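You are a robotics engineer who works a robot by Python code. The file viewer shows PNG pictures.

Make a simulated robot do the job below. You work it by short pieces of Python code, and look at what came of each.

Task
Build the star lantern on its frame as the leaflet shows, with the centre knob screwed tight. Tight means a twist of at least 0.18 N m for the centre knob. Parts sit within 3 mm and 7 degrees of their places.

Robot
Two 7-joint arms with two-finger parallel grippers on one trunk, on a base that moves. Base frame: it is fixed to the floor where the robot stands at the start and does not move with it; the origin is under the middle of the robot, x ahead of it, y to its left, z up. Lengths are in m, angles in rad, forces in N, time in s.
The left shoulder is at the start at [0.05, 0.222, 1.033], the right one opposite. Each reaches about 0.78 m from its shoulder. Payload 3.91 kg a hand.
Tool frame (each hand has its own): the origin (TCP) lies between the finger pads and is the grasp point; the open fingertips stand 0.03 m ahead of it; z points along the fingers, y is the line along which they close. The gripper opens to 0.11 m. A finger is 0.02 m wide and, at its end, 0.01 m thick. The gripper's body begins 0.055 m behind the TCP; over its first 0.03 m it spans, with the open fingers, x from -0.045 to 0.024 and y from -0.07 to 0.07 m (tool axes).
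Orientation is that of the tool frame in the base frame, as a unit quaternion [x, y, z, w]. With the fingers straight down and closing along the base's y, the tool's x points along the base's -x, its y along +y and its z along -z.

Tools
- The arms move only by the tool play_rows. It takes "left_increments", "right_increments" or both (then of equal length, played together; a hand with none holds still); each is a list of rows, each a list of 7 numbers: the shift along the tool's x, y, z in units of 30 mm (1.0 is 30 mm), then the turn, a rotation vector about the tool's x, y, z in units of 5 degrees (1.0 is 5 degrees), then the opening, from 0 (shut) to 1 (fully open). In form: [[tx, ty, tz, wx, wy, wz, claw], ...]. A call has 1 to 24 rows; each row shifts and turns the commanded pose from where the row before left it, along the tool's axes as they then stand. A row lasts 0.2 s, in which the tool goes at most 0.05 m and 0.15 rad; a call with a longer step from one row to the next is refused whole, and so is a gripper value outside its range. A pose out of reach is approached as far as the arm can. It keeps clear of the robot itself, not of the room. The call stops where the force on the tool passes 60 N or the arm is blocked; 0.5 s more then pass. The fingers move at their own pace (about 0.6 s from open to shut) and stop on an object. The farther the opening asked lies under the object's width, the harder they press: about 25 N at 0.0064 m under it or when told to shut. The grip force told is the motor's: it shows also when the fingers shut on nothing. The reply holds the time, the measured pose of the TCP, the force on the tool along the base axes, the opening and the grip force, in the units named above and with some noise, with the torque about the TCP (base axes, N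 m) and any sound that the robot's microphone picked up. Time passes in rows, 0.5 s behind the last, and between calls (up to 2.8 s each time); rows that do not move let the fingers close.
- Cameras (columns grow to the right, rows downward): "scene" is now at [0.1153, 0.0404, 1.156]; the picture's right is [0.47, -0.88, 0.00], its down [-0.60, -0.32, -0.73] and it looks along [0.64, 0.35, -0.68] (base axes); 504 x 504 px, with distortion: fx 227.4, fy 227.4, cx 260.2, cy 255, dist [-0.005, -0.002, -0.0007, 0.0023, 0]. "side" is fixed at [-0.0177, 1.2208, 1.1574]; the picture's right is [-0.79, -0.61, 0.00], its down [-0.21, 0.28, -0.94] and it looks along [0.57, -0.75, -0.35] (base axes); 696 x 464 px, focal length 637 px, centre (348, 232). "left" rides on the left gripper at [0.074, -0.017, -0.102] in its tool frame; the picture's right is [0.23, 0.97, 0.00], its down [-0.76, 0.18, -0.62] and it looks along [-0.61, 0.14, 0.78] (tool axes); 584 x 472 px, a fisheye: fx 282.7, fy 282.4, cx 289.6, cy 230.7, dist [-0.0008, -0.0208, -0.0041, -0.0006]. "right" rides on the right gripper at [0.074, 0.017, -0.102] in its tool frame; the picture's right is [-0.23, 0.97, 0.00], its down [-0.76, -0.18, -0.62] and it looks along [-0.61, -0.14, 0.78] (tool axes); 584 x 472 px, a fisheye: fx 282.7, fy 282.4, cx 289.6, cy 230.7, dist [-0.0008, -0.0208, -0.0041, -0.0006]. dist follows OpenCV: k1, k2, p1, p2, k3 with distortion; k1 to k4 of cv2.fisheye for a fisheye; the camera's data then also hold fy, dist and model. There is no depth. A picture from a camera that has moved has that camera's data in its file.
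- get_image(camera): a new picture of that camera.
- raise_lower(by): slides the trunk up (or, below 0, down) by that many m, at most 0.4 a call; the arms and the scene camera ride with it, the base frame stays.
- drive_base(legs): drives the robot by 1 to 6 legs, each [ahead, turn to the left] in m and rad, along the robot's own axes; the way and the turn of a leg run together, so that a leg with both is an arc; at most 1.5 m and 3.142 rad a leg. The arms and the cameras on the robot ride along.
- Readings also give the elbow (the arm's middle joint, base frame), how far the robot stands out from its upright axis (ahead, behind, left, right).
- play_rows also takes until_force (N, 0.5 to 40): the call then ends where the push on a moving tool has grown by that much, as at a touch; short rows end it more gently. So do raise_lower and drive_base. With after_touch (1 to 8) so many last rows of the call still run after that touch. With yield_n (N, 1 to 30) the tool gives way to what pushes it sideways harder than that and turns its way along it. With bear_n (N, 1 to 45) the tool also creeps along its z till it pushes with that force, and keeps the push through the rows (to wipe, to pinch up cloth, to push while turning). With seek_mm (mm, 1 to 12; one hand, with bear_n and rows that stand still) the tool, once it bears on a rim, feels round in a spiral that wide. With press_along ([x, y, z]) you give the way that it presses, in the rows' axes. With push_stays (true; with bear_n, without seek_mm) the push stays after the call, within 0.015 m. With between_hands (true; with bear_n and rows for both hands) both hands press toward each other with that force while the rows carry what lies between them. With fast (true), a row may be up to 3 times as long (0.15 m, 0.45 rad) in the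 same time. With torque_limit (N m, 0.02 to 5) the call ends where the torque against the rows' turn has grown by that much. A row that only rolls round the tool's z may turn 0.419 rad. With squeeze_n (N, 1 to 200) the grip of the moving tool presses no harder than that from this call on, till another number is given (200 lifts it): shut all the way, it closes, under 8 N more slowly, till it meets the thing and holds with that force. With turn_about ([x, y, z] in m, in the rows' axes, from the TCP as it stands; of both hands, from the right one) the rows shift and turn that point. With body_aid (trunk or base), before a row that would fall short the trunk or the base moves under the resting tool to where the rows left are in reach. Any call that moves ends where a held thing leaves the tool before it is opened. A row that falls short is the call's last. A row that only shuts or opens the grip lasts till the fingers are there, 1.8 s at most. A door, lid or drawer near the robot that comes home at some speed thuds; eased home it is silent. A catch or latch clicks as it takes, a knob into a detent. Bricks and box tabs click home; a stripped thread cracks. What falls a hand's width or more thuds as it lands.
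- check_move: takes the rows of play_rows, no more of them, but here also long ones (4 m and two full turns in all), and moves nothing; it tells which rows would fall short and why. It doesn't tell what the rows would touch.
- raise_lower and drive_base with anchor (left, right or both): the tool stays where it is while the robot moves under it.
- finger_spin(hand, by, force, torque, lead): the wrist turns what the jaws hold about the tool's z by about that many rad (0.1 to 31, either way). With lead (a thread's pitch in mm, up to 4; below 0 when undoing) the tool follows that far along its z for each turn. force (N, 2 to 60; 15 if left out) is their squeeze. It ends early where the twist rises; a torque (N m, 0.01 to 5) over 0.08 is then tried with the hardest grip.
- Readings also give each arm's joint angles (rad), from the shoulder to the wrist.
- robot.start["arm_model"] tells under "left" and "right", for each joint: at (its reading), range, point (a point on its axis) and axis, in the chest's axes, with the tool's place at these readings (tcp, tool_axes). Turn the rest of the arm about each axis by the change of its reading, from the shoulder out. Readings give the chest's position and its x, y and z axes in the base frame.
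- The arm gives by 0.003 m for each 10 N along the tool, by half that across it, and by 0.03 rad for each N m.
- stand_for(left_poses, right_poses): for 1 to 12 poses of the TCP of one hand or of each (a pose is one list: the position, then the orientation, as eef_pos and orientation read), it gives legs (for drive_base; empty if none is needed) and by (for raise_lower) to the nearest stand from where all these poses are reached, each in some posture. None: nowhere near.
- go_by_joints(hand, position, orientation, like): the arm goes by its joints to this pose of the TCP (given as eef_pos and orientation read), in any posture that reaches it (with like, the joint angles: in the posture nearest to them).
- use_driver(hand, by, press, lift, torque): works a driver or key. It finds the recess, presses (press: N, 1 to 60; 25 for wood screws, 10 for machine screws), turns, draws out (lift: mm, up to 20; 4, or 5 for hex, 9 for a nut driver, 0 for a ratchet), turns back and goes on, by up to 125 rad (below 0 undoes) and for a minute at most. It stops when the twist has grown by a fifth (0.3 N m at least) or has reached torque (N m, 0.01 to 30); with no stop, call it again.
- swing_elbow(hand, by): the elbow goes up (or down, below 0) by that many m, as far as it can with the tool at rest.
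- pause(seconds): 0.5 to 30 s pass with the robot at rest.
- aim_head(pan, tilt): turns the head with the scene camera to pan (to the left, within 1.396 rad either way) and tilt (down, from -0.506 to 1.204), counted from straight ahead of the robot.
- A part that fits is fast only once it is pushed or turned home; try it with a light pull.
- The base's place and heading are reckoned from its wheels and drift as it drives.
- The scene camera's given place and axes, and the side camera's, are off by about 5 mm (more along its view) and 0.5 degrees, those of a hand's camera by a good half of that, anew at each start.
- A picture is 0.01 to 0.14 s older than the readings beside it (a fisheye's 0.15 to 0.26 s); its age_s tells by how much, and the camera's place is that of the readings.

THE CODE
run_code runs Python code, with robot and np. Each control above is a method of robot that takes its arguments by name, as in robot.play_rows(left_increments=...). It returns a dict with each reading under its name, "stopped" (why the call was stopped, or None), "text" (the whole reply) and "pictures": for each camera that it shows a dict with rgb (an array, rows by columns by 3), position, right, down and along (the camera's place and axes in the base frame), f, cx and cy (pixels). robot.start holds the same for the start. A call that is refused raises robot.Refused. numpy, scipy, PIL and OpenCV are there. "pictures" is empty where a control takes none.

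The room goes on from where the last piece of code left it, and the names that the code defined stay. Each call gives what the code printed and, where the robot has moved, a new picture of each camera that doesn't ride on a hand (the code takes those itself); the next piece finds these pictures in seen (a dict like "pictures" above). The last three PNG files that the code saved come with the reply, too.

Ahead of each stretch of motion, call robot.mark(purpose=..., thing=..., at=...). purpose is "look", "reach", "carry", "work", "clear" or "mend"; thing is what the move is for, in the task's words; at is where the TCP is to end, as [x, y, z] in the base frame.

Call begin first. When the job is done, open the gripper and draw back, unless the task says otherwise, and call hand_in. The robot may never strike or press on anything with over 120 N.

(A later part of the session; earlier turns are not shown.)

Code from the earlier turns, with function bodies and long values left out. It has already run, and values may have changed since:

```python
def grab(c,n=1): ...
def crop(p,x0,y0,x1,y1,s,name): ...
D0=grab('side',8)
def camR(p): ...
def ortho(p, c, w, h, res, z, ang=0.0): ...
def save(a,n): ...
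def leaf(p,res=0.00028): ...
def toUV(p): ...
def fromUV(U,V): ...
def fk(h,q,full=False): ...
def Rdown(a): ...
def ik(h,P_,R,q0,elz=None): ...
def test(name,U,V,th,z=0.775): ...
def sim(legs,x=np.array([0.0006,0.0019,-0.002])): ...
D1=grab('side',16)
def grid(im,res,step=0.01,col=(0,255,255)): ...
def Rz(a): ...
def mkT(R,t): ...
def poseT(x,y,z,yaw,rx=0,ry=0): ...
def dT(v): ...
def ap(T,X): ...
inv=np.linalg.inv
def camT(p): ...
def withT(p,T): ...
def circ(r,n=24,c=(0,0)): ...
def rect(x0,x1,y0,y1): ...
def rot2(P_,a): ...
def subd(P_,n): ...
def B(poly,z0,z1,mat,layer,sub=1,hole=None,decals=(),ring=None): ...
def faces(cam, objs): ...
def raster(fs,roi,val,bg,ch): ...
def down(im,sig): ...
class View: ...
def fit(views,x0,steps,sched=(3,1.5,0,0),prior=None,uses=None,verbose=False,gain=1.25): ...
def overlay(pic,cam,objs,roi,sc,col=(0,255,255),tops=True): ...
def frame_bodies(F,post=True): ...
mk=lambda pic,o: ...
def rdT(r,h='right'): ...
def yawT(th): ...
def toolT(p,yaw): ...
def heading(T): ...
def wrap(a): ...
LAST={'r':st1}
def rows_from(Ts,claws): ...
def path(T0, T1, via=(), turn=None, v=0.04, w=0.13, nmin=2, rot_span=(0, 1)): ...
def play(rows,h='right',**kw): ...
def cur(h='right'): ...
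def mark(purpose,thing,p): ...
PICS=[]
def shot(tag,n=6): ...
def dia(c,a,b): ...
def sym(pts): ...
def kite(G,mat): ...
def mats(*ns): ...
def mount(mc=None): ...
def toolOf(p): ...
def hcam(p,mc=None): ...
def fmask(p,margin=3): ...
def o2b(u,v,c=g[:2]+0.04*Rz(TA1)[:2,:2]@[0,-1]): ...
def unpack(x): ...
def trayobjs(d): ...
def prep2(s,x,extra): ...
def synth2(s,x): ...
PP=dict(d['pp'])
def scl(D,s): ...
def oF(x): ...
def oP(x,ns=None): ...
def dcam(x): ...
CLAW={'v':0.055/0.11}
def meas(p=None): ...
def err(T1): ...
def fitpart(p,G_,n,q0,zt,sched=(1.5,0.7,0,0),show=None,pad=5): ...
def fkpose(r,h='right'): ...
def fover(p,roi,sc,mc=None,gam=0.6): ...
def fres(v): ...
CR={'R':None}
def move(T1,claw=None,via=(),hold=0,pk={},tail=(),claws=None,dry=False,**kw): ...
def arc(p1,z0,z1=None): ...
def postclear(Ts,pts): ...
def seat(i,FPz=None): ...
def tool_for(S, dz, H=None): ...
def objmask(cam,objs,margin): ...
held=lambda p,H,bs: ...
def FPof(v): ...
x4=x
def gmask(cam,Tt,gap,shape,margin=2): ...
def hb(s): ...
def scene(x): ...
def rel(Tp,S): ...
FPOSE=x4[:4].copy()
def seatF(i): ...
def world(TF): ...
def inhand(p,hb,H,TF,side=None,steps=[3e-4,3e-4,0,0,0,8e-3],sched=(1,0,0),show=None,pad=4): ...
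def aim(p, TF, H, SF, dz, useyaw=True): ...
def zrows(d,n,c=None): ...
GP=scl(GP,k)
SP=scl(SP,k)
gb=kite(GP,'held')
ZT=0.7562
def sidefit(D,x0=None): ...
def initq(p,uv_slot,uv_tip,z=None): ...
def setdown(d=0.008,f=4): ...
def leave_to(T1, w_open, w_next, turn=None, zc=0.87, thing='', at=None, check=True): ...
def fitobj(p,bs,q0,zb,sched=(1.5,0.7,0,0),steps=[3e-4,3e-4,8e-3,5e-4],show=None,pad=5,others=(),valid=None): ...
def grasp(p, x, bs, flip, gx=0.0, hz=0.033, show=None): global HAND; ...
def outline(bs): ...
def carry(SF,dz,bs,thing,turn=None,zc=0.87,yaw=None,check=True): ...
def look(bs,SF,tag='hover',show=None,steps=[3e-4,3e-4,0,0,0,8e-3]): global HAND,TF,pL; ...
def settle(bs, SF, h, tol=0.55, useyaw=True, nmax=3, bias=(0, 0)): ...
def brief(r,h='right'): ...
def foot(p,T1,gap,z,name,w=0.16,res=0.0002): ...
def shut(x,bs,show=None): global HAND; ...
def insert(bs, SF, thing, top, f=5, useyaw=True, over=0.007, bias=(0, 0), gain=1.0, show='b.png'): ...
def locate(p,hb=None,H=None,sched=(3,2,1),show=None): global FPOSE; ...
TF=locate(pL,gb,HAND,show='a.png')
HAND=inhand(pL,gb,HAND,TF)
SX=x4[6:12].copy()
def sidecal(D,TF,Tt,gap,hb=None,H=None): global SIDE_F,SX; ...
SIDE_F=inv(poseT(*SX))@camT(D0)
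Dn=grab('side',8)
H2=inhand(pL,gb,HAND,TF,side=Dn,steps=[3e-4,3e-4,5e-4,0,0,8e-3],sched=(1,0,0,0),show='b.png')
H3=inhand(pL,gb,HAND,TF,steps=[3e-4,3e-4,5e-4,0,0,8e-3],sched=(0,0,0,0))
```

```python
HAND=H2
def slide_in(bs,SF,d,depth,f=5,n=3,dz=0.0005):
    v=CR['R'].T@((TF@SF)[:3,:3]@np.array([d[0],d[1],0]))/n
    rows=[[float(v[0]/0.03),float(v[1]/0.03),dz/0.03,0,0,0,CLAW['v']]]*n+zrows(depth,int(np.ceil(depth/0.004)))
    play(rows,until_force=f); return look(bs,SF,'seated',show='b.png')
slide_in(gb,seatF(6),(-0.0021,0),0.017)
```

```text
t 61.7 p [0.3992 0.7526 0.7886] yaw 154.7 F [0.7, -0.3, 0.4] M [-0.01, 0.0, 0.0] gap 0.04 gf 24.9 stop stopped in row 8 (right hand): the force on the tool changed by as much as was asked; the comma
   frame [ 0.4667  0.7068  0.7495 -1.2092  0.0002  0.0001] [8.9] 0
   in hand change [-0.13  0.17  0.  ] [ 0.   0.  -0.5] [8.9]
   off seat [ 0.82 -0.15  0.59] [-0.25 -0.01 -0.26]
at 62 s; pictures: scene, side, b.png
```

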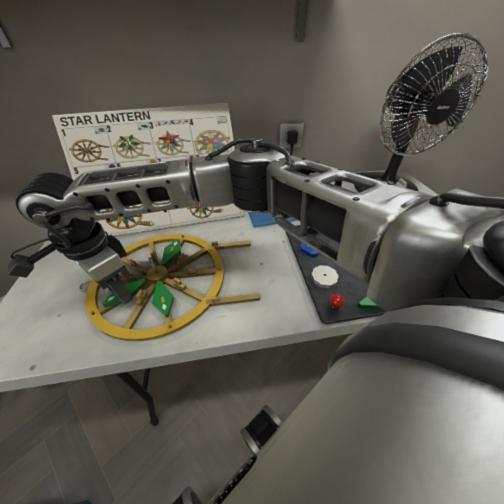

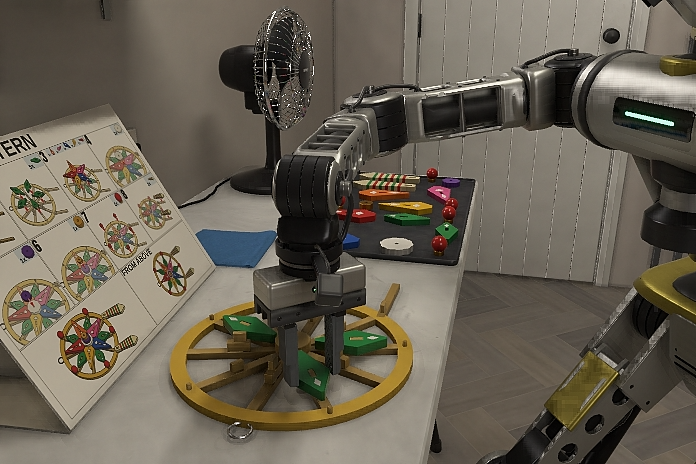

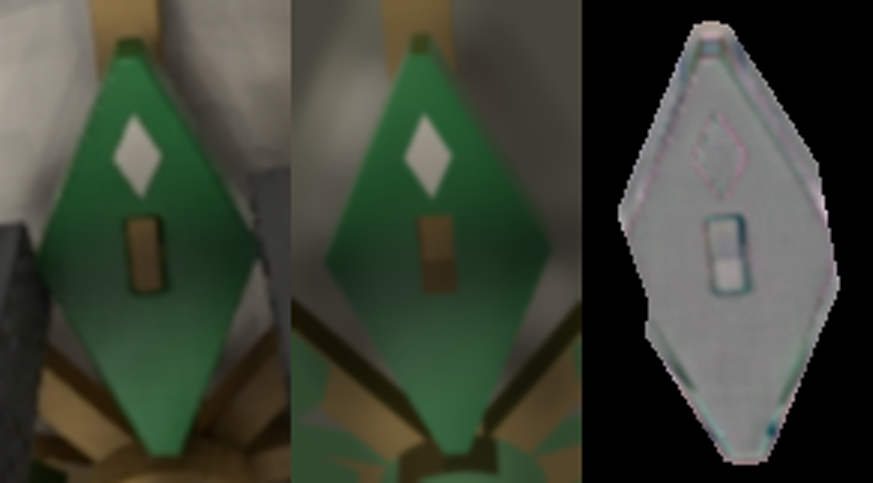

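```python
def fitobj(p,bs,q0,zb,sched=(1.5,0.7,0,0),steps=[3e-4,3e-4,8e-3,1.5e-3],show=None,pad=5,others=(),valid=None,zs=0.003):
    fo=set(b['mat'] for b in bs)|set(m for b in bs for _,m in b['decals']); cam=hcam(p)
    top=max(b['z1'] for b in bs); d=np.r_[q0[:2],zb+top]-cam['position']; d=d/d[2]
    full=lambda x: np.array([x[0]+d[0]*x[3],x[1]+d[1]*x[3],x[2],zb+x[3]])
    def fn(x): f=full(x); return cam,list(others)+[(poseT(f[0],f[1],f[3],f[2]),bs,0)]
    v=View(p,fn,1.0,valid=fmask(p) if valid is None else valid,pad=pad,focus=fo)
    x=fit([v],np.r_[q0[:3],0],steps,sched=sched,gain=1.1,prior=(np.r_[q0[:3],0],[1,1,10,zs]))
    if show: save(v.show(x,3),show)
    print('   part',full(x),fit.rms); return full(x)
def inhand(p,hb,H,TF,side=None,steps=[3e-4,3e-4,0,0,0,8e-3],sched=(1,0,0),show=None,pad=4):
    cam=hcam(p); Tt=toolOf(p); d=np.array([0,0,max(b['z1'] for b in hb)])-ap(inv(Tt@H),cam['position']); d=d/d[2]
    full=lambda x: np.r_[x[0]+d[0]*x[2],x[1]+d[1]*x[2],x[2:]]
    sc=lambda x: world(TF)+[(Tt@H@dT(full(x)),hb,10)]; fo=set(b['mat'] for b in hb)|set(m for b in hb for _,m in b['decals'])
    vs=[View(p,lambda x:(cam,sc(x)),1.0,valid=fmask(p,2),focus=fo,pad=pad)]
    if side is not None:
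        dc=withT(side,TF@SIDE_F); vs.append(View(side,lambda x:(dc,sc(x)),0.45,valid=gmask(dc,Tt,p['rd']['right_finger_gap'],(464,696),1),focus=fo,pad=3,w=3))
    x=fit(vs,np.zeros(6),steps,sched=sched,gain=1.1)
    if show:
        ims=[v.show(x,2 if i==0 else 4) for i,v in enumerate(vs)]; W=max(i.shape[1] for i in ims)
        save(np.vstack([np.pad(i,((0,0),(0,W-i.shape[1]),(0,0))) for i in ims]),show)
    x=full(x); print('   in hand change',(x[:3]*1000).round(2),np.rad2deg(x[3:]).round(2),fit.rms); return H@dT(x)
for pg,q in zip([q_ for q_ in PICS if q_['tag'] in('gripG2','grip')],[[0.5829,0.28,0.378,0.7447],[0.6944,0.3232,3.1417,0.7437],[0.7939,0.1635,1.9415,0.7458]]):
    xg=fitobj(pg,gb,q,q[3],sched=(0.7,0,0,0),pad=4,valid=fmask(pg,2)); print((inv(toolOf(pg))@poseT(xg[0],xg[1],xg[3],xg[2]))[:3,3])
H3=inhand(pL,gb,HAND,TF,steps=[3e-4,3e-4,1.5e-3,0,0,8e-3],sched=(0,0,0,0)); print(HAND[:3,3],H3[:3,3],rel(toolOf(pL)@H3,TF@seatF(6)))
save(np.hstack([crop(D1,325,185,365,220,12,None),crop(grab('side',4),325,185,365,220,12,None)]),'a.png')
```

```text
part [0.5823 0.28   0.3813 0.7465] [4.2]
[-0.0012 -0.0002  0.0304]
   part [0.6941 0.3233 3.1446 0.7443] [4.8]
[-0.0028 -0.0003  0.0307]
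   part [0.7939 0.1635 1.9408 0.746 ] [5.3]
[-0.0008  0.0001  0.0362]
   in hand change [ 0.6  -0.07  1.21] [ 0.    0.   -0.02] [9.0]
[-0.0017 -0.0005  0.0385] [-0.0011 -0.0004  0.0373] (array([ 1.43, -0.22,  1.81]), array([-0.25, -0.01, -0.28]))
at 62 s; pictures: a.png
```

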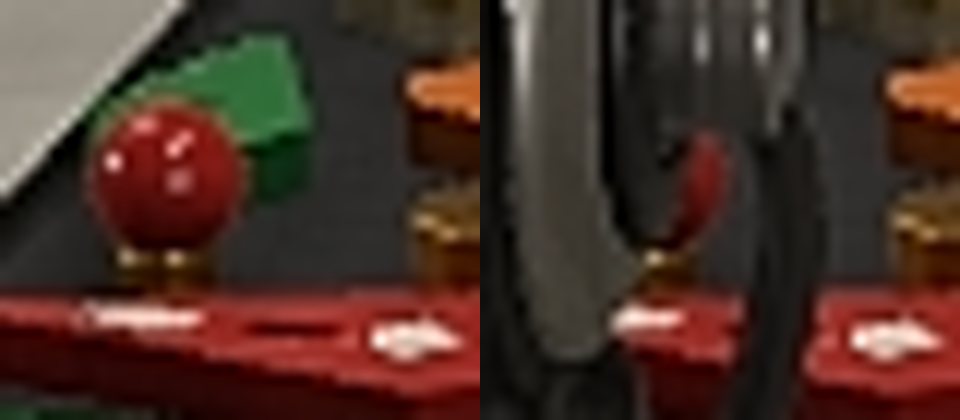

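```python
GP=scl(GP,1.010); SP=scl(SP,1.010); GP['t']=SP['t']=0.012; gb=kite(GP,'held')
PLACED=[(seatF(i),kite(GP,'g%d'%i),0.5) for i in (2,8,6)]
def arc(p1,z0,z1=None):
    p0=meas()[:3,3]; z1=z0 if z1 is None else z1
    a=[p0[0],p0[1],z0]; b=[p1[0],p1[1],z1]; return [a,a,a,b,b,b]
q=PP['G4']; T1=toolT([q[0],q[1],0.812],q[2]+np.pi); print(q,np.rad2deg(heading(T1)))
if leave_to(T1,0.047,0.053,thing='green leaf',at=[q[0],q[1],0.78],zc=0.875):
    p=shot('overG4'); x=fitobj(p,gb,q,ZT-0.012,sched=(4,2,1,0,0)); T1=toolT([x[0],x[1],0.777],x[2]+np.pi)
    save(np.hstack([foot(p,T1,0.053,x[3]+0.012,None,w=0.14),foot(p,T1,0.053,x[3]+0.004,None,w=0.14)]),'a.png')
```

```text
[ 0.5084  0.2285 -1.0738] 118.47841676950657
t 62.3 p [0.398  0.7521 0.7874] yaw 154.7 F [-0.3, -0.4, -0.5] M [-0.04, 0.03, -0.01] gap 0.047 gf 0.1 stop 
   rows 19 post clearance 38.6
right hand would fall short: row 12, 13, 14 (row 12: joint 4 at its end (1 is at the shoulder); short by 0.007 m and 0.0 rad; another posture of the arm reaches the last pose; with body_aid the robot looks for a place from which the rows are in reach)
at 62 s; pictures: scene, side
```

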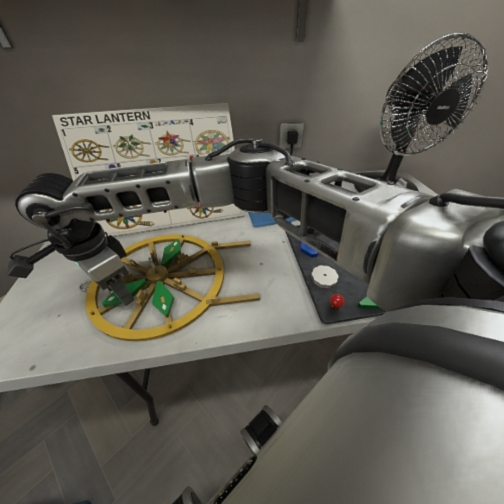

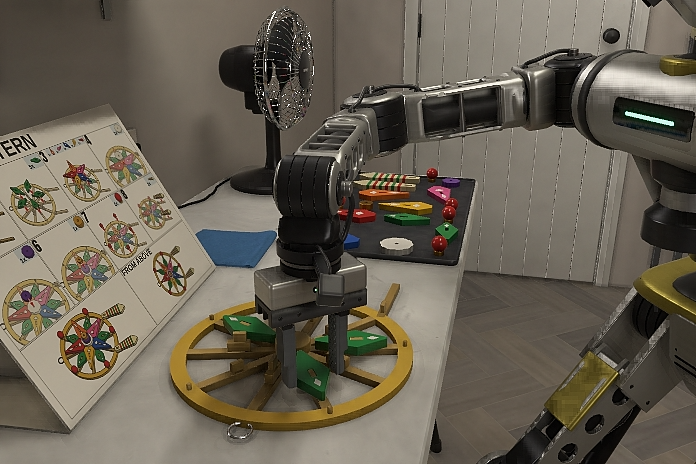

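```python
def shoulder():
    r=LAST['r']; return np.array(r['chest position'])+np.array(r['chest axes']).T@np.array([0.05,-0.2222,0])
def arc(p1,z0,z1=None,bow=None):
    p0=meas()[:3,3]; z1=z0 if z1 is None else z1
    a=np.array([p0[0],p0[1],z0]); b=np.array([p1[0],p1[1],z1]); s=shoulder()[:2]
    t=np.linspace(0,1,50)[:,None]; d=np.linalg.norm(a[:2]*(1-t)+b[:2]*t-s,axis=1); lim=min(0.25,d[0],d[-1])
    if bow is None and d.min()>lim-0.003: return [a,a,a,b,b,b]
    nrm=np.array([b[1]-a[1],a[0]-b[0]]); nrm/=np.linalg.norm(nrm); nrm*=np.sign(nrm@((a+b)[:2]/2-s))
    k=0.03+2.6*(lim-d.min()) if bow is None else bow
    m=(a+b)/2 if bow is not None else (a+b)/2*0.5+0.5*(a if d[0]<d[-1] else b)
    m=m+np.r_[nrm*k,0]
    return [a,a,m,m,b,b]
def leave_to(T1,w_open,w_next,turn=None,zc=0.87,thing='',at=None,opened=False,bow=None,span=(0.08,0.97),**extra):
    # open a little, rise, and flow on to the next hover
    M=meas()
    def cl(Ts):
        d=np.array([np.linalg.norm(T[:3,3]-M[:3,3]) for T in Ts]); return (w_open+(w_next-w_open)*np.clip((d-0.05)/0.15,0,1))/0.11
    kw=dict(claw=w_next/0.11,via=arc(T1[:3,3],zc,bow=bow),claws=cl,hold=1,pk=dict(turn=turn,rot_span=span))
    Ts,rows=move(T1,dry=True,**kw); pc=postclear(Ts,np.zeros((1,3))); print('   rows',len(rows),'post clearance',pc)
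    t=robot.check_move(right_increments=rows[:24] if len(rows)<=24 else rows_from(Ts[:-1:2]+Ts[-1:],[0.5]*24))['text']
    if ('every row is in reach' not in t and not extra) or pc<15: print(t); return None
    if not opened:
        mark('clear',leave_to.thing,M[:3,3]+[0,0,0.03]); CLAW['v']=w_open/0.11; play([[0,0,0,0,0,0,CLAW['v']]])
    mark('reach',thing,T1[:3,3] if at is None else at); leave_to.thing=thing
    r=move(T1,**kw,**extra); print('   q',r['right_joint angles']); return r
leave_to.thing='green leaf'
T1=toolT([q[0],q[1],0.812],q[2]+np.pi); print(np.linalg.norm(shoulder()[:2]-q[:2]))
if leave_to(T1,0.047,0.053,thing='green leaf',at=[q[0],q[1],0.78],zc=0.88,opened=True):
    p=shot('overG4'); x=fitobj(p,gb,q,ZT-0.012,sched=(4,2,1,0,0)); T1=toolT([x[0],x[1],0.777],x[2]+np.pi)
    save(np.hstack([foot(p,T1,0.053,x[3]+0.012,None,w=0.14),foot(p,T1,0.053,x[3]+0.004,None,w=0.14)]),'a.png')
```

```text
0.21738732964815985
   rows 19 post clearance 27.9
t 66.3 p [0.5133 0.2291 0.8085] yaw 118.8 F [-0.6, -0.5, 0.2] M [-0.03, 0.0, -0.04] gap 0.0528 gf 0.0 stop 
   q [1.491, 2.33, -1.667, 2.498, -1.662, 1.429, -0.962]
   part [ 0.5071  0.2259 -1.082   0.7415] [5.2]
at 66 s; pictures: scene, side, a.png
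```

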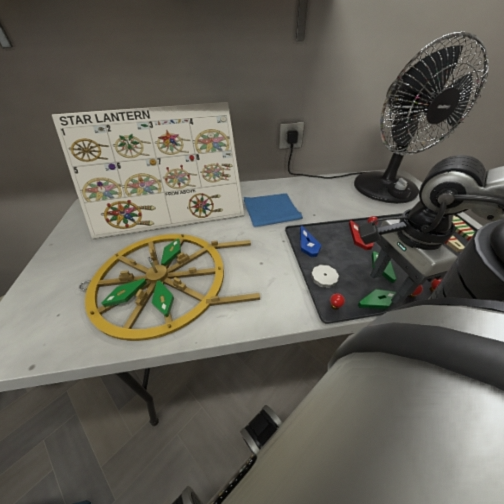

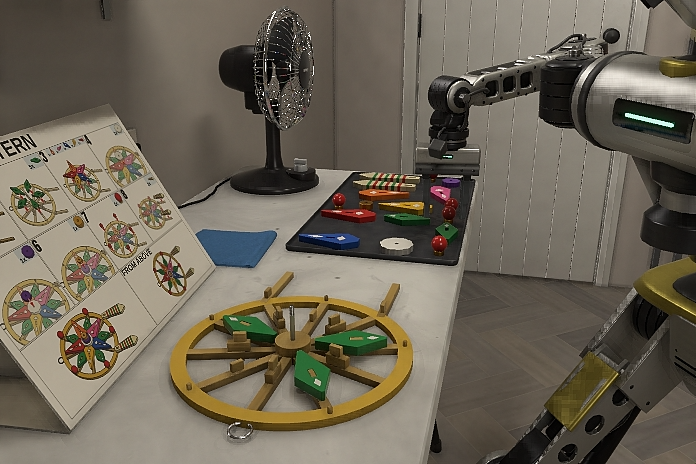

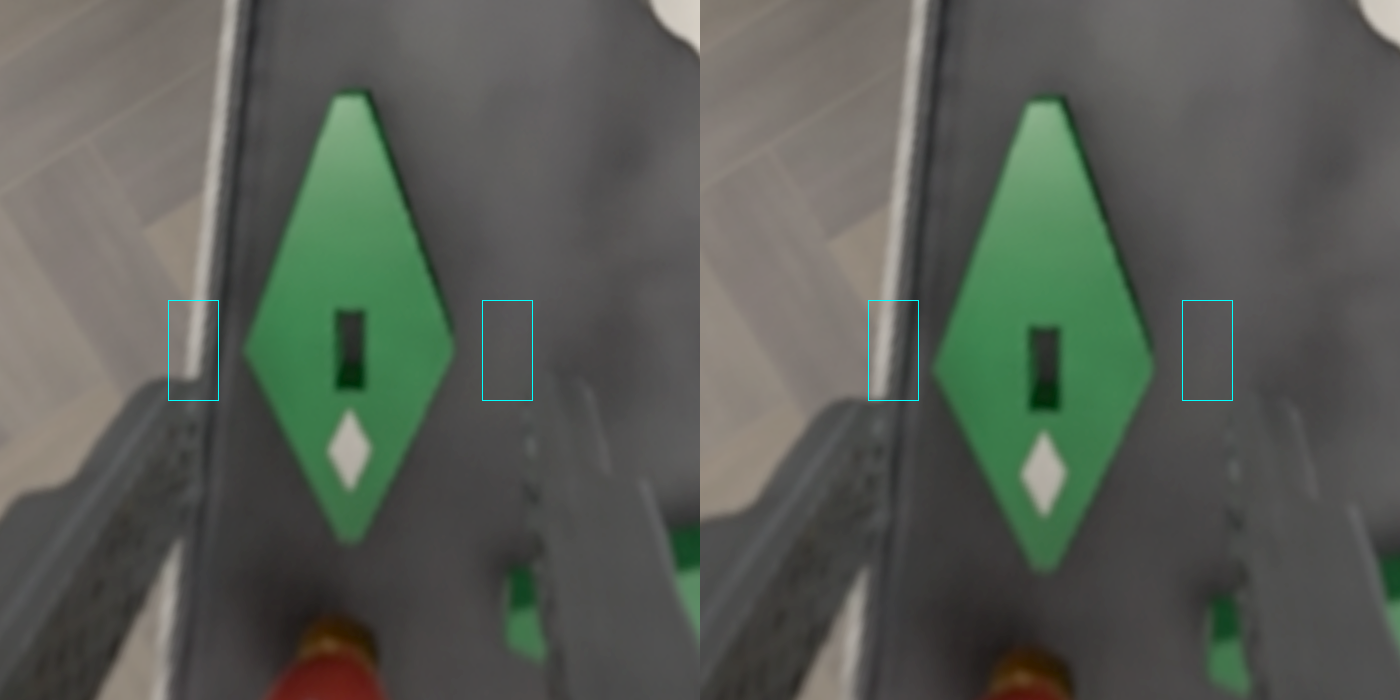

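```python
Tp=poseT(x[0],x[1],x[3],x[2]); T1=toolT(ap(Tp,[0.0,0,0.0355]),x[2]+np.pi)
print(robot.check_move(right_increments=move(T1,via=[T1[:3,3]+[0,0,0.015]],pk=dict(v=0.012),dry=True)[1])['text'])
move(T1,via=[T1[:3,3]+[0,0,0.015]],pk=dict(v=0.012),hold=1)
p=shot('atG4'); x=fitobj(p,gb,x,x[3],pad=4); h=(inv(toolOf(p))@poseT(x[0],x[1],x[3],x[2]))[:3,3]; print(h,LAST['r']['right_joint angles'])
if 0.0335<h[2]<0.0368 and abs(h[1])<0.003 and abs(h[0])<0.005: shut(x,gb)
im=crop(PICS[-1],180,90,400,290,3,None); save((255*(im/255.)**0.7).astype(np.uint8),'a.png')
```

```text
every row is in reach
t 67.6 p [0.506  0.2293 0.7803] yaw 118.3 F [1.6, -3.9, 19.1] M [-0.34, 0.52, 0.03] gap 0.0531 gf 0.4 stop 
   part [ 0.5065  0.2261 -1.0804  0.7443] [4.9]
[ 0.0002 -0.0002  0.0373] [1.461, 2.309, -1.791, 2.494, -1.765, 1.337, -0.925]
at 68 s; pictures: scene, side, a.png
```

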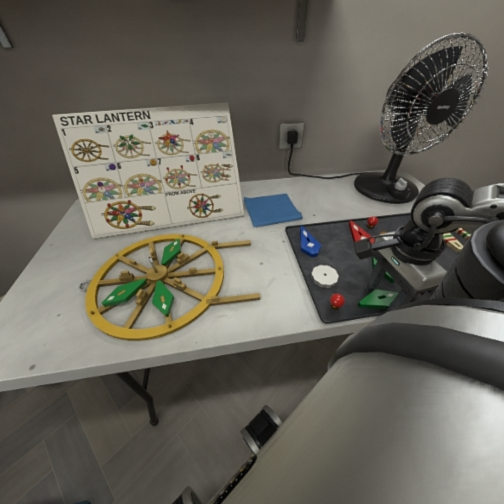

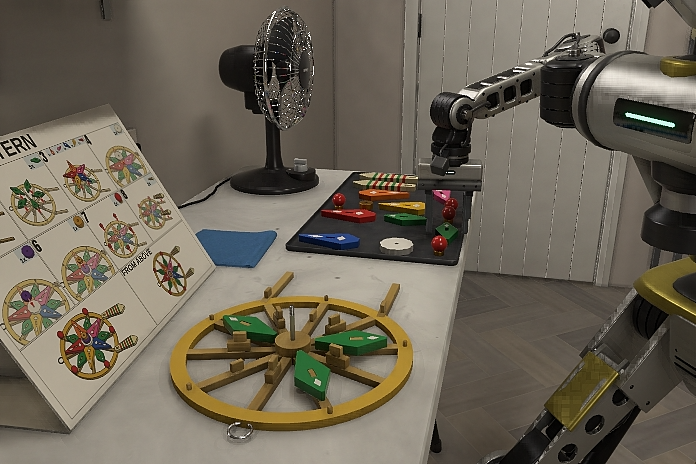

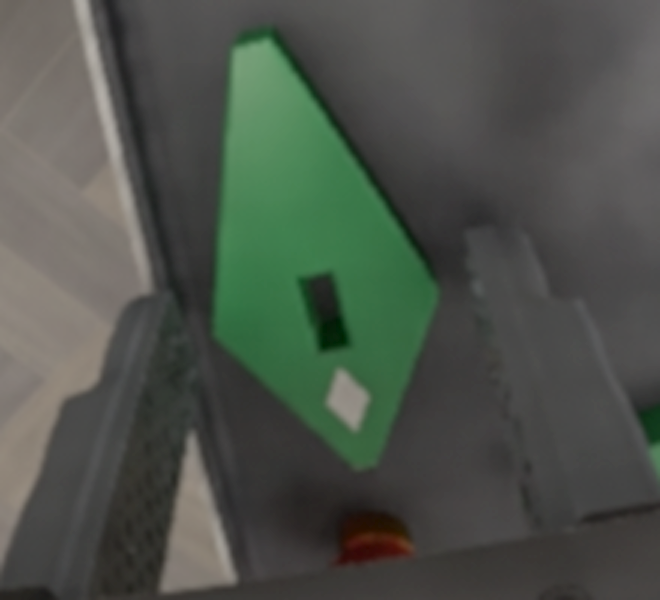

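```python
mark('mend','green leaf',meas()[:3,3]+[0,0,0.0005])
r=play(zrows(-0.005,2)+zrows(0,2))
p=shot('atG4b'); x=fitobj(p,gb,x,x[3],pad=4); h=(inv(toolOf(p))@poseT(x[0],x[1],x[3],x[2]))[:3,3]; print(h)
Dn=grab('side',8); im=crop(Dn,415,190,485,265,12,None); save((255*(im/255.)**0.6).astype(np.uint8),'a.png')
```

```text
t 68.5 p [0.5059 0.229  0.7805] yaw 118.2 F [-0.7, 2.9, 3.4] M [-0.05, 0.11, -0.04] gap 0.0528 gf 0.1 stop 
   part [ 0.5062  0.2258 -1.0809  0.7446] [4.8]
[ 0.0002 -0.0002  0.0373]
at 69 s; pictures: scene, side, a.png
```

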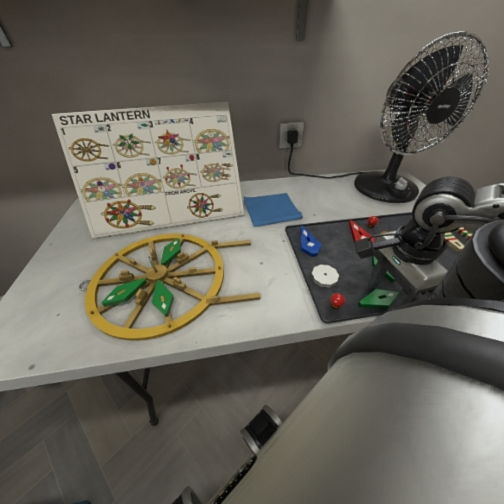

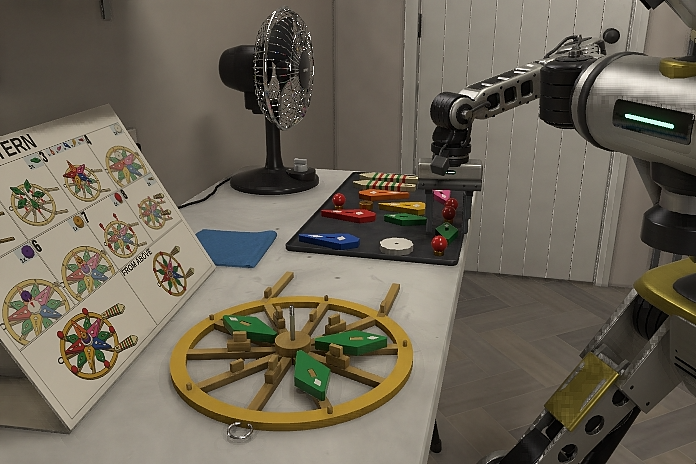

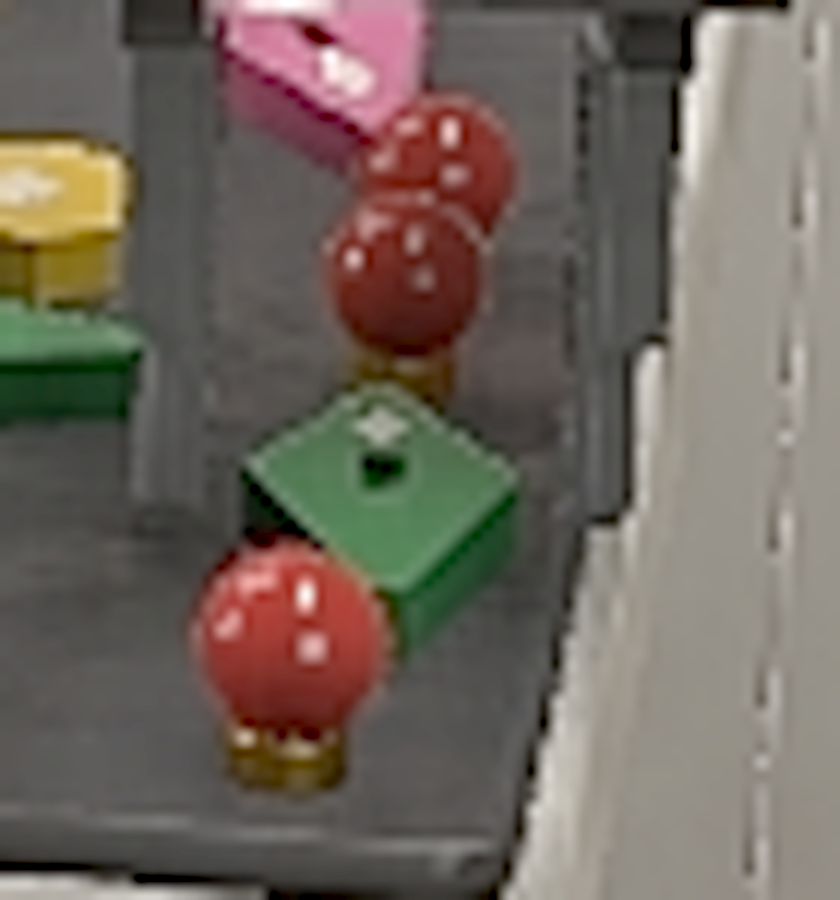

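```python
mark('reach','green leaf',meas()[:3,3])
def shut(x,bs,show=None,pre=()):
    global HAND
    play(list(pre)+[[0,0,0,0,0,0,0]]); CLAW['v']=0.0; pg=shot('grip')
    xg=fitobj(pg,bs,x,x[3],sched=(1.5,0.7,0,0,0),show=show,pad=4,valid=fmask(pg,2))
    HAND=inv(toolOf(pg))@poseT(xg[0],xg[1],xg[3],xg[2]); print('   in hand',(HAND[:3,3]*1000).round(2),np.rad2deg(wrap(heading(toolOf(pg))-xg[2])).round(2))
shut(x,gb,pre=zrows(-0.0009,1))
def carry(SF,dz,bs,thing,turn=None,zc=0.87,z0=None,yaw=None,bow=None,v=0.04,via=None,span=(0.08,0.92),minpc=15,T1=None,**extra):
    S=poseT(*FPOSE)@SF
    if T1 is None:
        T1=tool_for(S,dz)
        if yaw is not None: R=Rdown(yaw); T1=mkT(R,S[:3,3]+[0,0,dz]-R@HAND[:3,3])
    kw=dict(via=arc(T1[:3,3],zc if z0 is None else z0,zc,bow=bow) if via is None else via,hold=1,pk=dict(turn=turn,rot_span=span,v=v))
    Ts,rows=move(T1,dry=True,**kw); pc=postclear(Ts,ap(HAND,outline(bs))); print('   rows',len(rows),'post clearance',pc)
    t=robot.check_move(right_increments=rows[:24] if len(rows)<=24 else rows_from(Ts[:-1:2]+Ts[-1:],[0.0]*24))['text']
    if ('every row is in reach' not in t and not extra) or pc<minpc: print(t); return None
    mark('carry',thing,T1[:3,3]-[0,0,dz]); r=move(T1,**kw,**extra); print('   q',r['right_joint angles']); return r
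def look(bs,SF,tag='hover',show=None,steps=[3e-4,3e-4,0,0,0,8e-3],side=False,sched=(2,1,0,0)):
    global HAND,TF,pL,DL
    pL=shot(tag); TF=locate(pL,bs,HAND); HAND=inhand(pL,bs,HAND,TF,show=None if side else show,steps=steps,sched=sched)
    e=rel(toolOf(pL)@HAND,TF@SF); print('   off seat',*e)
    if side:
        DL=grab('side',6); sidecal(DL,TF,toolOf(pL),pL['rd']['right_finger_gap'],bs,HAND)
        look.Hs=inhand(pL,bs,HAND,TF,side=DL,steps=[3e-4,3e-4,8e-4,0,0,steps[5]],sched=(0.7,0,0),show=show); print('   with side',*rel(toolOf(pL)@look.Hs,TF@SF))
    return e
if abs(LAST['r']['right_finger_gap']-0.0406)<0.0012 and carry(seatF(0),0.021,gb,'green leaf',z0=0.85,zc=0.87,v=0.035):
    look(gb,seatF(0),show='b.png',side=True)
```

```text
t 69.7 p [0.5065 0.2259 0.783 ] yaw 118.0 F [-0.2, 0.9, -0.2] M [0.01, 0.01, 0.02] gap 0.0406 gf 24.7 stop 
   part [ 0.5061  0.2259 -1.0832  0.7448] [5.1]
   in hand [ 1.07 -0.07 37.11] -179.87
   rows 17 post clearance 26.4
t 73.4 p [0.4931 0.6347 0.8055] yaw 111.3 F [-0.1, 0.2, 0.4] M [0.0, -0.01, 0.02] gap 0.0406 gf 25.0 stop 
   q [1.436, 0.702, -1.515, 1.702, -1.679, 1.552, -0.002]
   frame [ 0.465   0.7062  0.7497 -1.2119  0.0006  0.0012] [11.9] 1
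   in hand change [-0.06 -0.19  0.  ] [0.   0.   0.15] [11.4]
   off seat [-0.76  0.12 20.12] [ 0.28 -0.06  0.73]
   side: frame at [ 0.4503  0.72    0.7535 -1.1852] [22.5]
   in hand change [ 0.69 -0.22 -1.08] [0.   0.   0.19] [10.4, 21.9]
   with side [-0.07 -0.09 19.05] [ 0.28 -0.06  0.91]
at 73 s; pictures: scene, side, b.png
```

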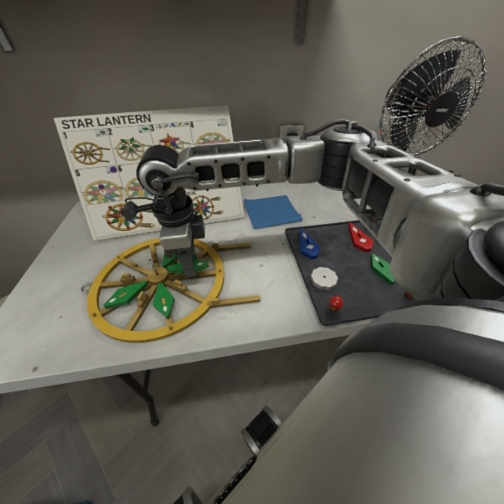

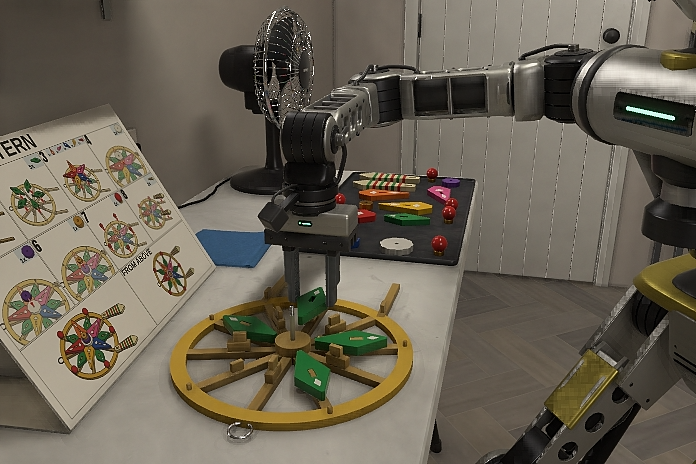

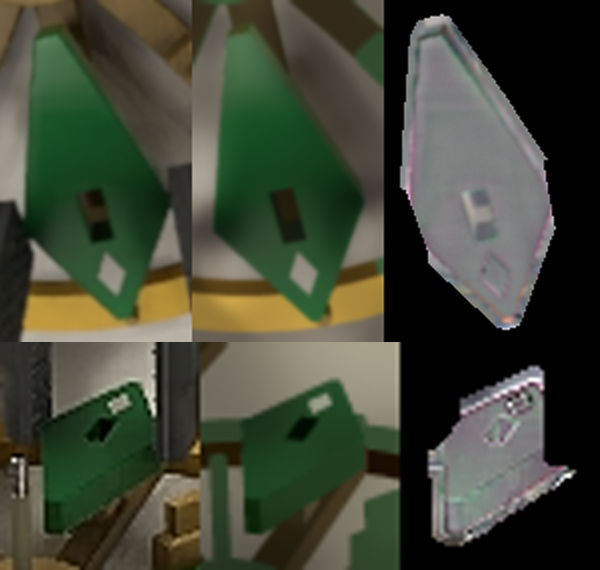

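```python
def mixH(a,b,w=0.5):
    H=a.copy(); H[:3,3]=a[:3,3]*(1-w)+b[:3,3]*w; return H
HAND=mixH(HAND,look.Hs)
move(aim(pL,TF,HAND,seatF(0)@dT(np.array([0.0003,0,0,0,0,0])),0.0145),pk=dict(v=0.004),hold=1); e,a=look(gb,seatF(0),'low')
if abs(e[0]-0.3)<0.7 and abs(e[1])<0.6:
    mark('work','green leaf',meas()[:3,3]-[0,0,e[2]/1000]); play(zrows(e[2]/1000+0.007,6),until_force=5); look(gb,seatF(0),'seated',show='b.png')
```

```text
t 74.4 p [0.4915 0.6337 0.8008] yaw 110.3 F [1.4, -0.3, 0.2] M [0.0, 0.01, -0.01] gap 0.0406 gf 25.2 stop 
   frame [ 0.4653  0.7068  0.7511 -1.212  -0.0001  0.0004] [12.4] 0
   in hand change [ 0.04 -0.05  0.  ] [0.   0.   0.17] [13.1]
   off seat [-0.09 -1.5  15.06] [ 0.27 -0.06  0.05]
at 74 s; pictures: scene, side
```

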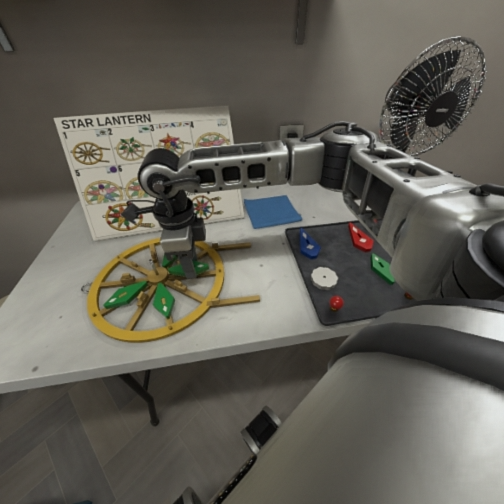

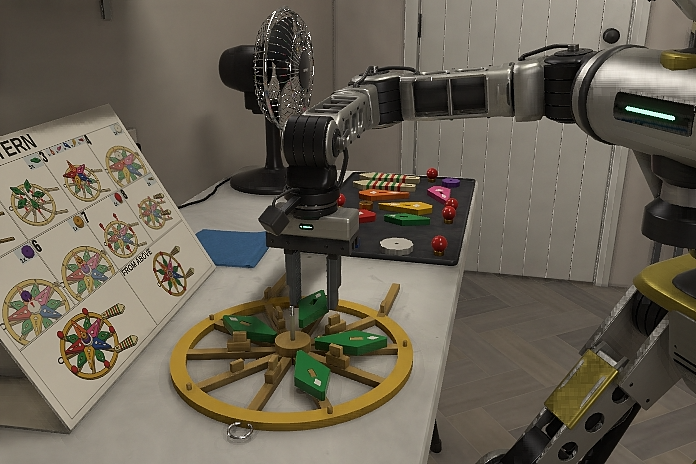

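```python
e,a=insert(gb,seatF(0),'green leaf',0.0135,f=3.5,bias=(0.0003,0))
```

```text
t 76.7 p [0.4934 0.6351 0.7872] yaw 110.3 F [0.2, 0.4, 1.3] M [-0.05, 0.01, 0.0] gap 0.0406 gf 25.3 stop stopped in row 9 (right hand): the force on the tool changed by as much as was asked; the comma
   frame [ 0.4665  0.7064  0.7497 -1.2094  0.      0.0001] [12.2] 0
   in hand change [-0.15  0.1   0.  ] [ 0.    0.   -0.24] [10.3]
   off seat [-0.26 -0.03  0.54] [ 0.27 -0.03 -0.52]
at 77 s; pictures: scene, side, b.png
```

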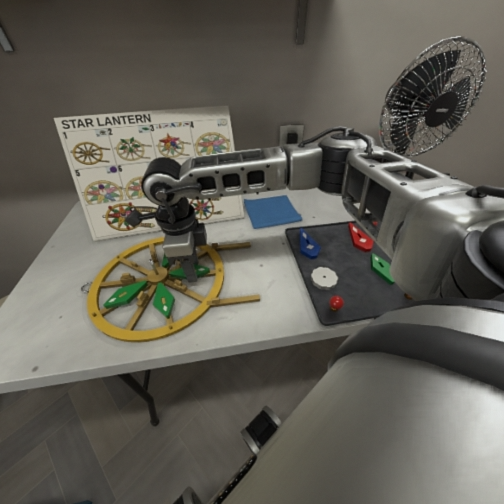

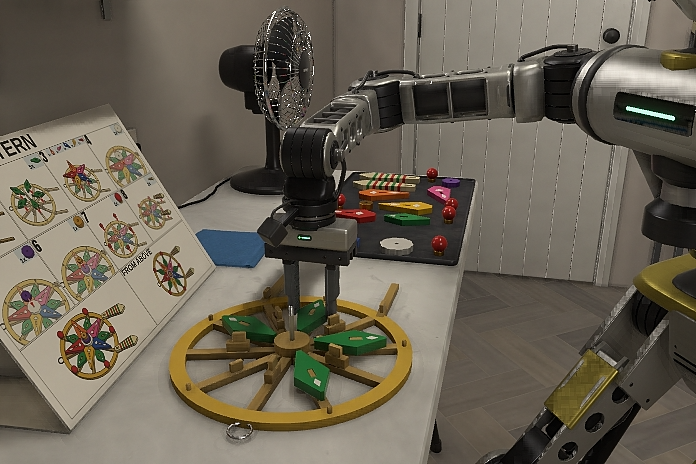

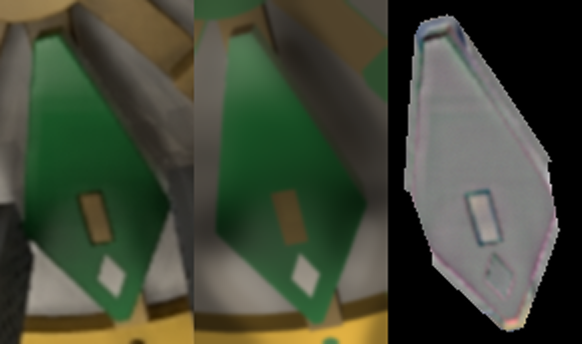

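```python
PLACED.append((seatF(0),kite(GP,'g0'),0.5))
q=PP['G3']; T1=toolT([q[0],q[1],0.81],q[2])
if leave_to(T1,0.047,0.054,thing='green leaf',at=[q[0],q[1],0.778],zc=0.86):
    p=shot('overG3'); x=fitobj(p,gb,q,ZT-0.012,sched=(4,2,1,0,0)); save(foot(p,toolT([x[0],x[1],0.777],x[2]),0.054,x[3]+0.012,None,w=0.14,res=0.0003),'a.png')
    if fit.rms[0]<8:
        grasp(p,x,gb,False,hz=0.034)
        if abs(LAST['r']['right_finger_gap']-0.0406)<0.0012 and carry(seatF(4),0.021,gb,'green leaf',z0=0.87,zc=0.89,v=0.038):
            look(gb,seatF(4),show='b.png',side=True)
```

```text
rows 16 post clearance 72.3
t 77.2 p [0.4934 0.635  0.7871] yaw 110.3 F [0.9, -0.4, -0.4] M [0.0, -0.03, -0.04] gap 0.0464 gf 0.1 stop 
t 80.8 p [0.6101 0.2157 0.8094] yaw 22.0 F [0.0, -0.4, -0.1] M [0.02, 0.03, 0.0] gap 0.0537 gf 0.1 stop 
   q [1.463, 2.135, -1.648, 2.114, -1.607, 1.4, 0.536]
   part [0.6067 0.2115 0.387  0.7431] [4.5]
t 82.5 p [0.6049 0.2143 0.7773] yaw 22.4 F [0.3, 0.0, 0.6] M [0.0, 0.01, 0.0] gap 0.0407 gf 24.9 stop 
   part [0.6062 0.2129 0.3931 0.7437] [3.9]
   in hand [-0.04 -0.52 34.57] -0.05
   rows 21 post clearance 21.8
t 86.9 p [0.4867 0.7809 0.8031] yaw 75.0 F [-0.6, 0.2, 0.5] M [-0.02, 0.0, 0.0] gap 0.0407 gf 25.3 stop 
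   q [1.47, 0.164, -1.497, 0.888, -1.681, 1.552, 0.354]
   frame [ 0.4645  0.7079  0.7465 -1.2097 -0.0002  0.0005] [9.4] 0
   in hand change [-0.19 -0.04  0.  ] [ 0.  0. -0.] [9.0]
   off seat [-3.62 -0.82 24.34] [ 0.19 -0.12  0.31]
   side: frame at [ 0.4509  0.7206  0.7535 -1.1816] [21.6]
   in hand change [ 0.29 -0.08  0.49] [0.   0.   0.03] [9.1, 24.0]
   with side [-3.33 -0.9  24.83] [ 0.19 -0.12  0.34]
at 87 s; pictures: scene, side, a.png, b.png
```

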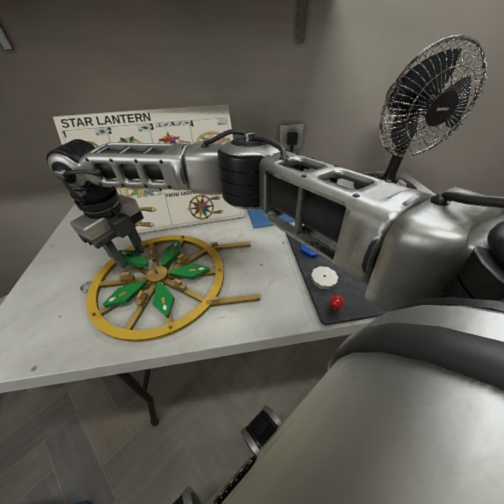

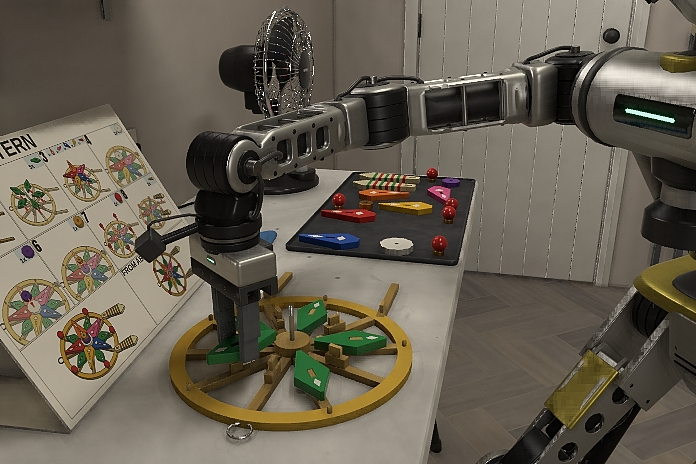

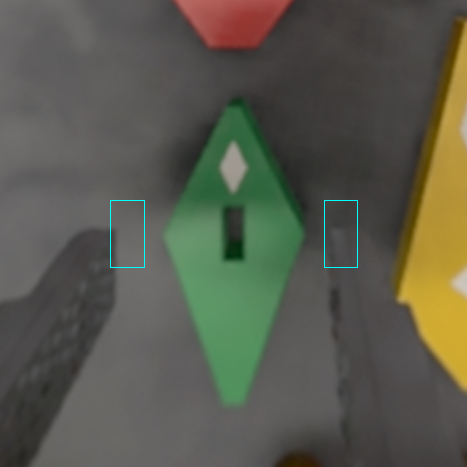

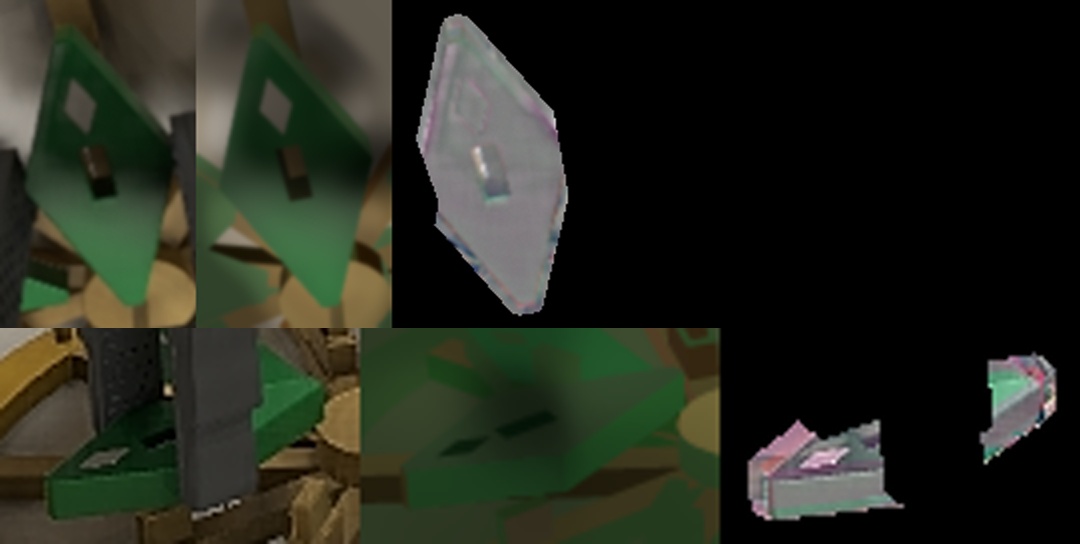

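```python
HAND=mixH(HAND,look.Hs)
def place(bs,SF,thing,top,useyaw=True,bias=(0.0002,0),f=3.5,h=None):
    SB=SF@mkT(np.eye(3),[bias[0],bias[1],0]); st=[3e-4,3e-4,0,0,0,8e-3 if useyaw else 0]
    move(aim(pL,TF,HAND,SB,top+0.004 if h is None else h,useyaw),pk=dict(v=0.004),hold=1); e,a=look(bs,SF,'low',steps=st)
    return insert(bs,SF,thing,top+0.0015,f=f,bias=bias,useyaw=useyaw)
place(gb,seatF(4),'green leaf',0.012)
```

```text
t 88.0 p [0.4844 0.7857 0.7964] yaw 74.6 F [0.7, 0.2, 0.3] M [-0.01, 0.01, 0.0] gap 0.0407 gf 25.0 stop 
   frame [ 0.4649  0.7089  0.7479 -1.2137 -0.0009 -0.0012] [8.8] 2
   in hand change [ 0.09 -0.03  0.  ] [0.   0.   0.11] [9.0]
   off seat [ 1.83  1.34 14.83] [ 0.31 -0.23  0.29]
t 90.3 p [0.4858 0.7853 0.7846] yaw 74.6 F [-0.6, -0.3, 1.1] M [-0.02, -0.03, -0.02] gap 0.0407 gf 24.9 stop stopped in row 9 (right hand): the force on the tool changed by as much as was asked; the comma
   frame [ 0.4657  0.7065  0.749  -1.2066 -0.0007  0.0005] [9.8] 1
   in hand change [-0.06  0.02  0.  ] [ 0.    0.   -0.09] [9.3]
   off seat [ 0.16 -0.17  0.17] [ 0.34 -0.09 -0.18]
at 90 s; pictures: scene, side, b.png
```

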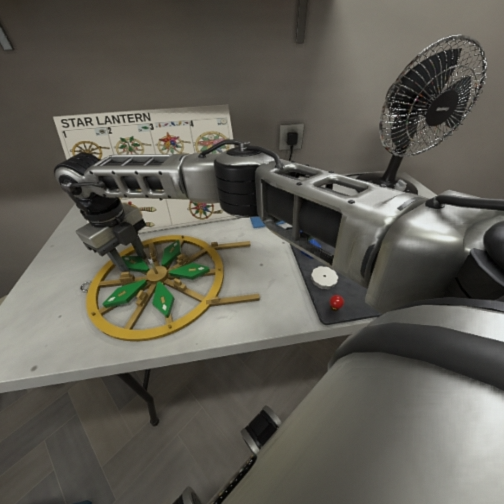

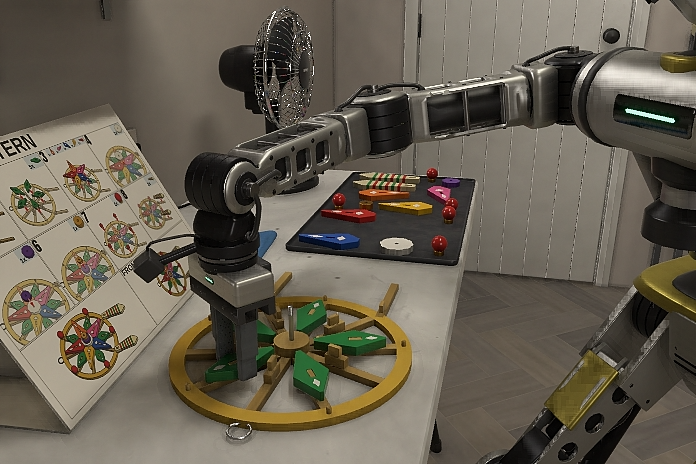

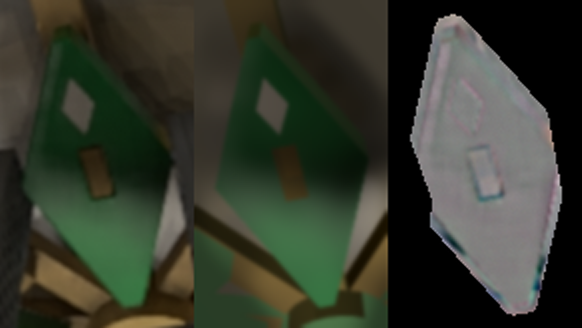

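```python
PLACED.append((seatF(4),kite(GP,'g4'),0.5))
sb=kite(SP,'held'); GX=0.008
def starhover(n,flip,z=0.812):
    q=PP[n]; return toolT(ap(poseT(q[0],q[1],z,q[2]),[GX,0,0]),q[2]+(np.pi if flip else 0))
T1=starhover('orange',True)
if leave_to(T1,0.047,0.054,thing='orange star point',at=np.r_[T1[:2,3],0.778],zc=0.89):
    p=shot('overOrange'); x=fitobj(p,sb,PP['orange'],ZT-0.012,sched=(4,2,1,0,0),show='b.png')
    save(foot(p,toolT(ap(poseT(x[0],x[1],0,x[2]),[GX,0,0]),x[2]+np.pi),0.054,x[3]+0.012,None,w=0.18,res=0.0003),'a.png')
```

```text
rows 24 post clearance 42.3
t 90.9 p [0.4857 0.7852 0.7846] yaw 74.6 F [0.7, -0.1, -0.5] M [0.0, -0.01, 0.02] gap 0.0467 gf 0.0 stop 
t 95.9 p [0.7271 0.0999 0.8078] yaw 33.6 F [0.1, 0.4, -0.2] M [-0.02, -0.01, 0.01] gap 0.0536 gf 0.0 stop 
   q [1.508, 2.023, -1.655, 1.445, -1.518, 1.438, -0.227]
   part [ 0.7274  0.0978 -2.5642  0.74  ] [6.9]
at 96 s; pictures: scene, side, b.png, a.png
```

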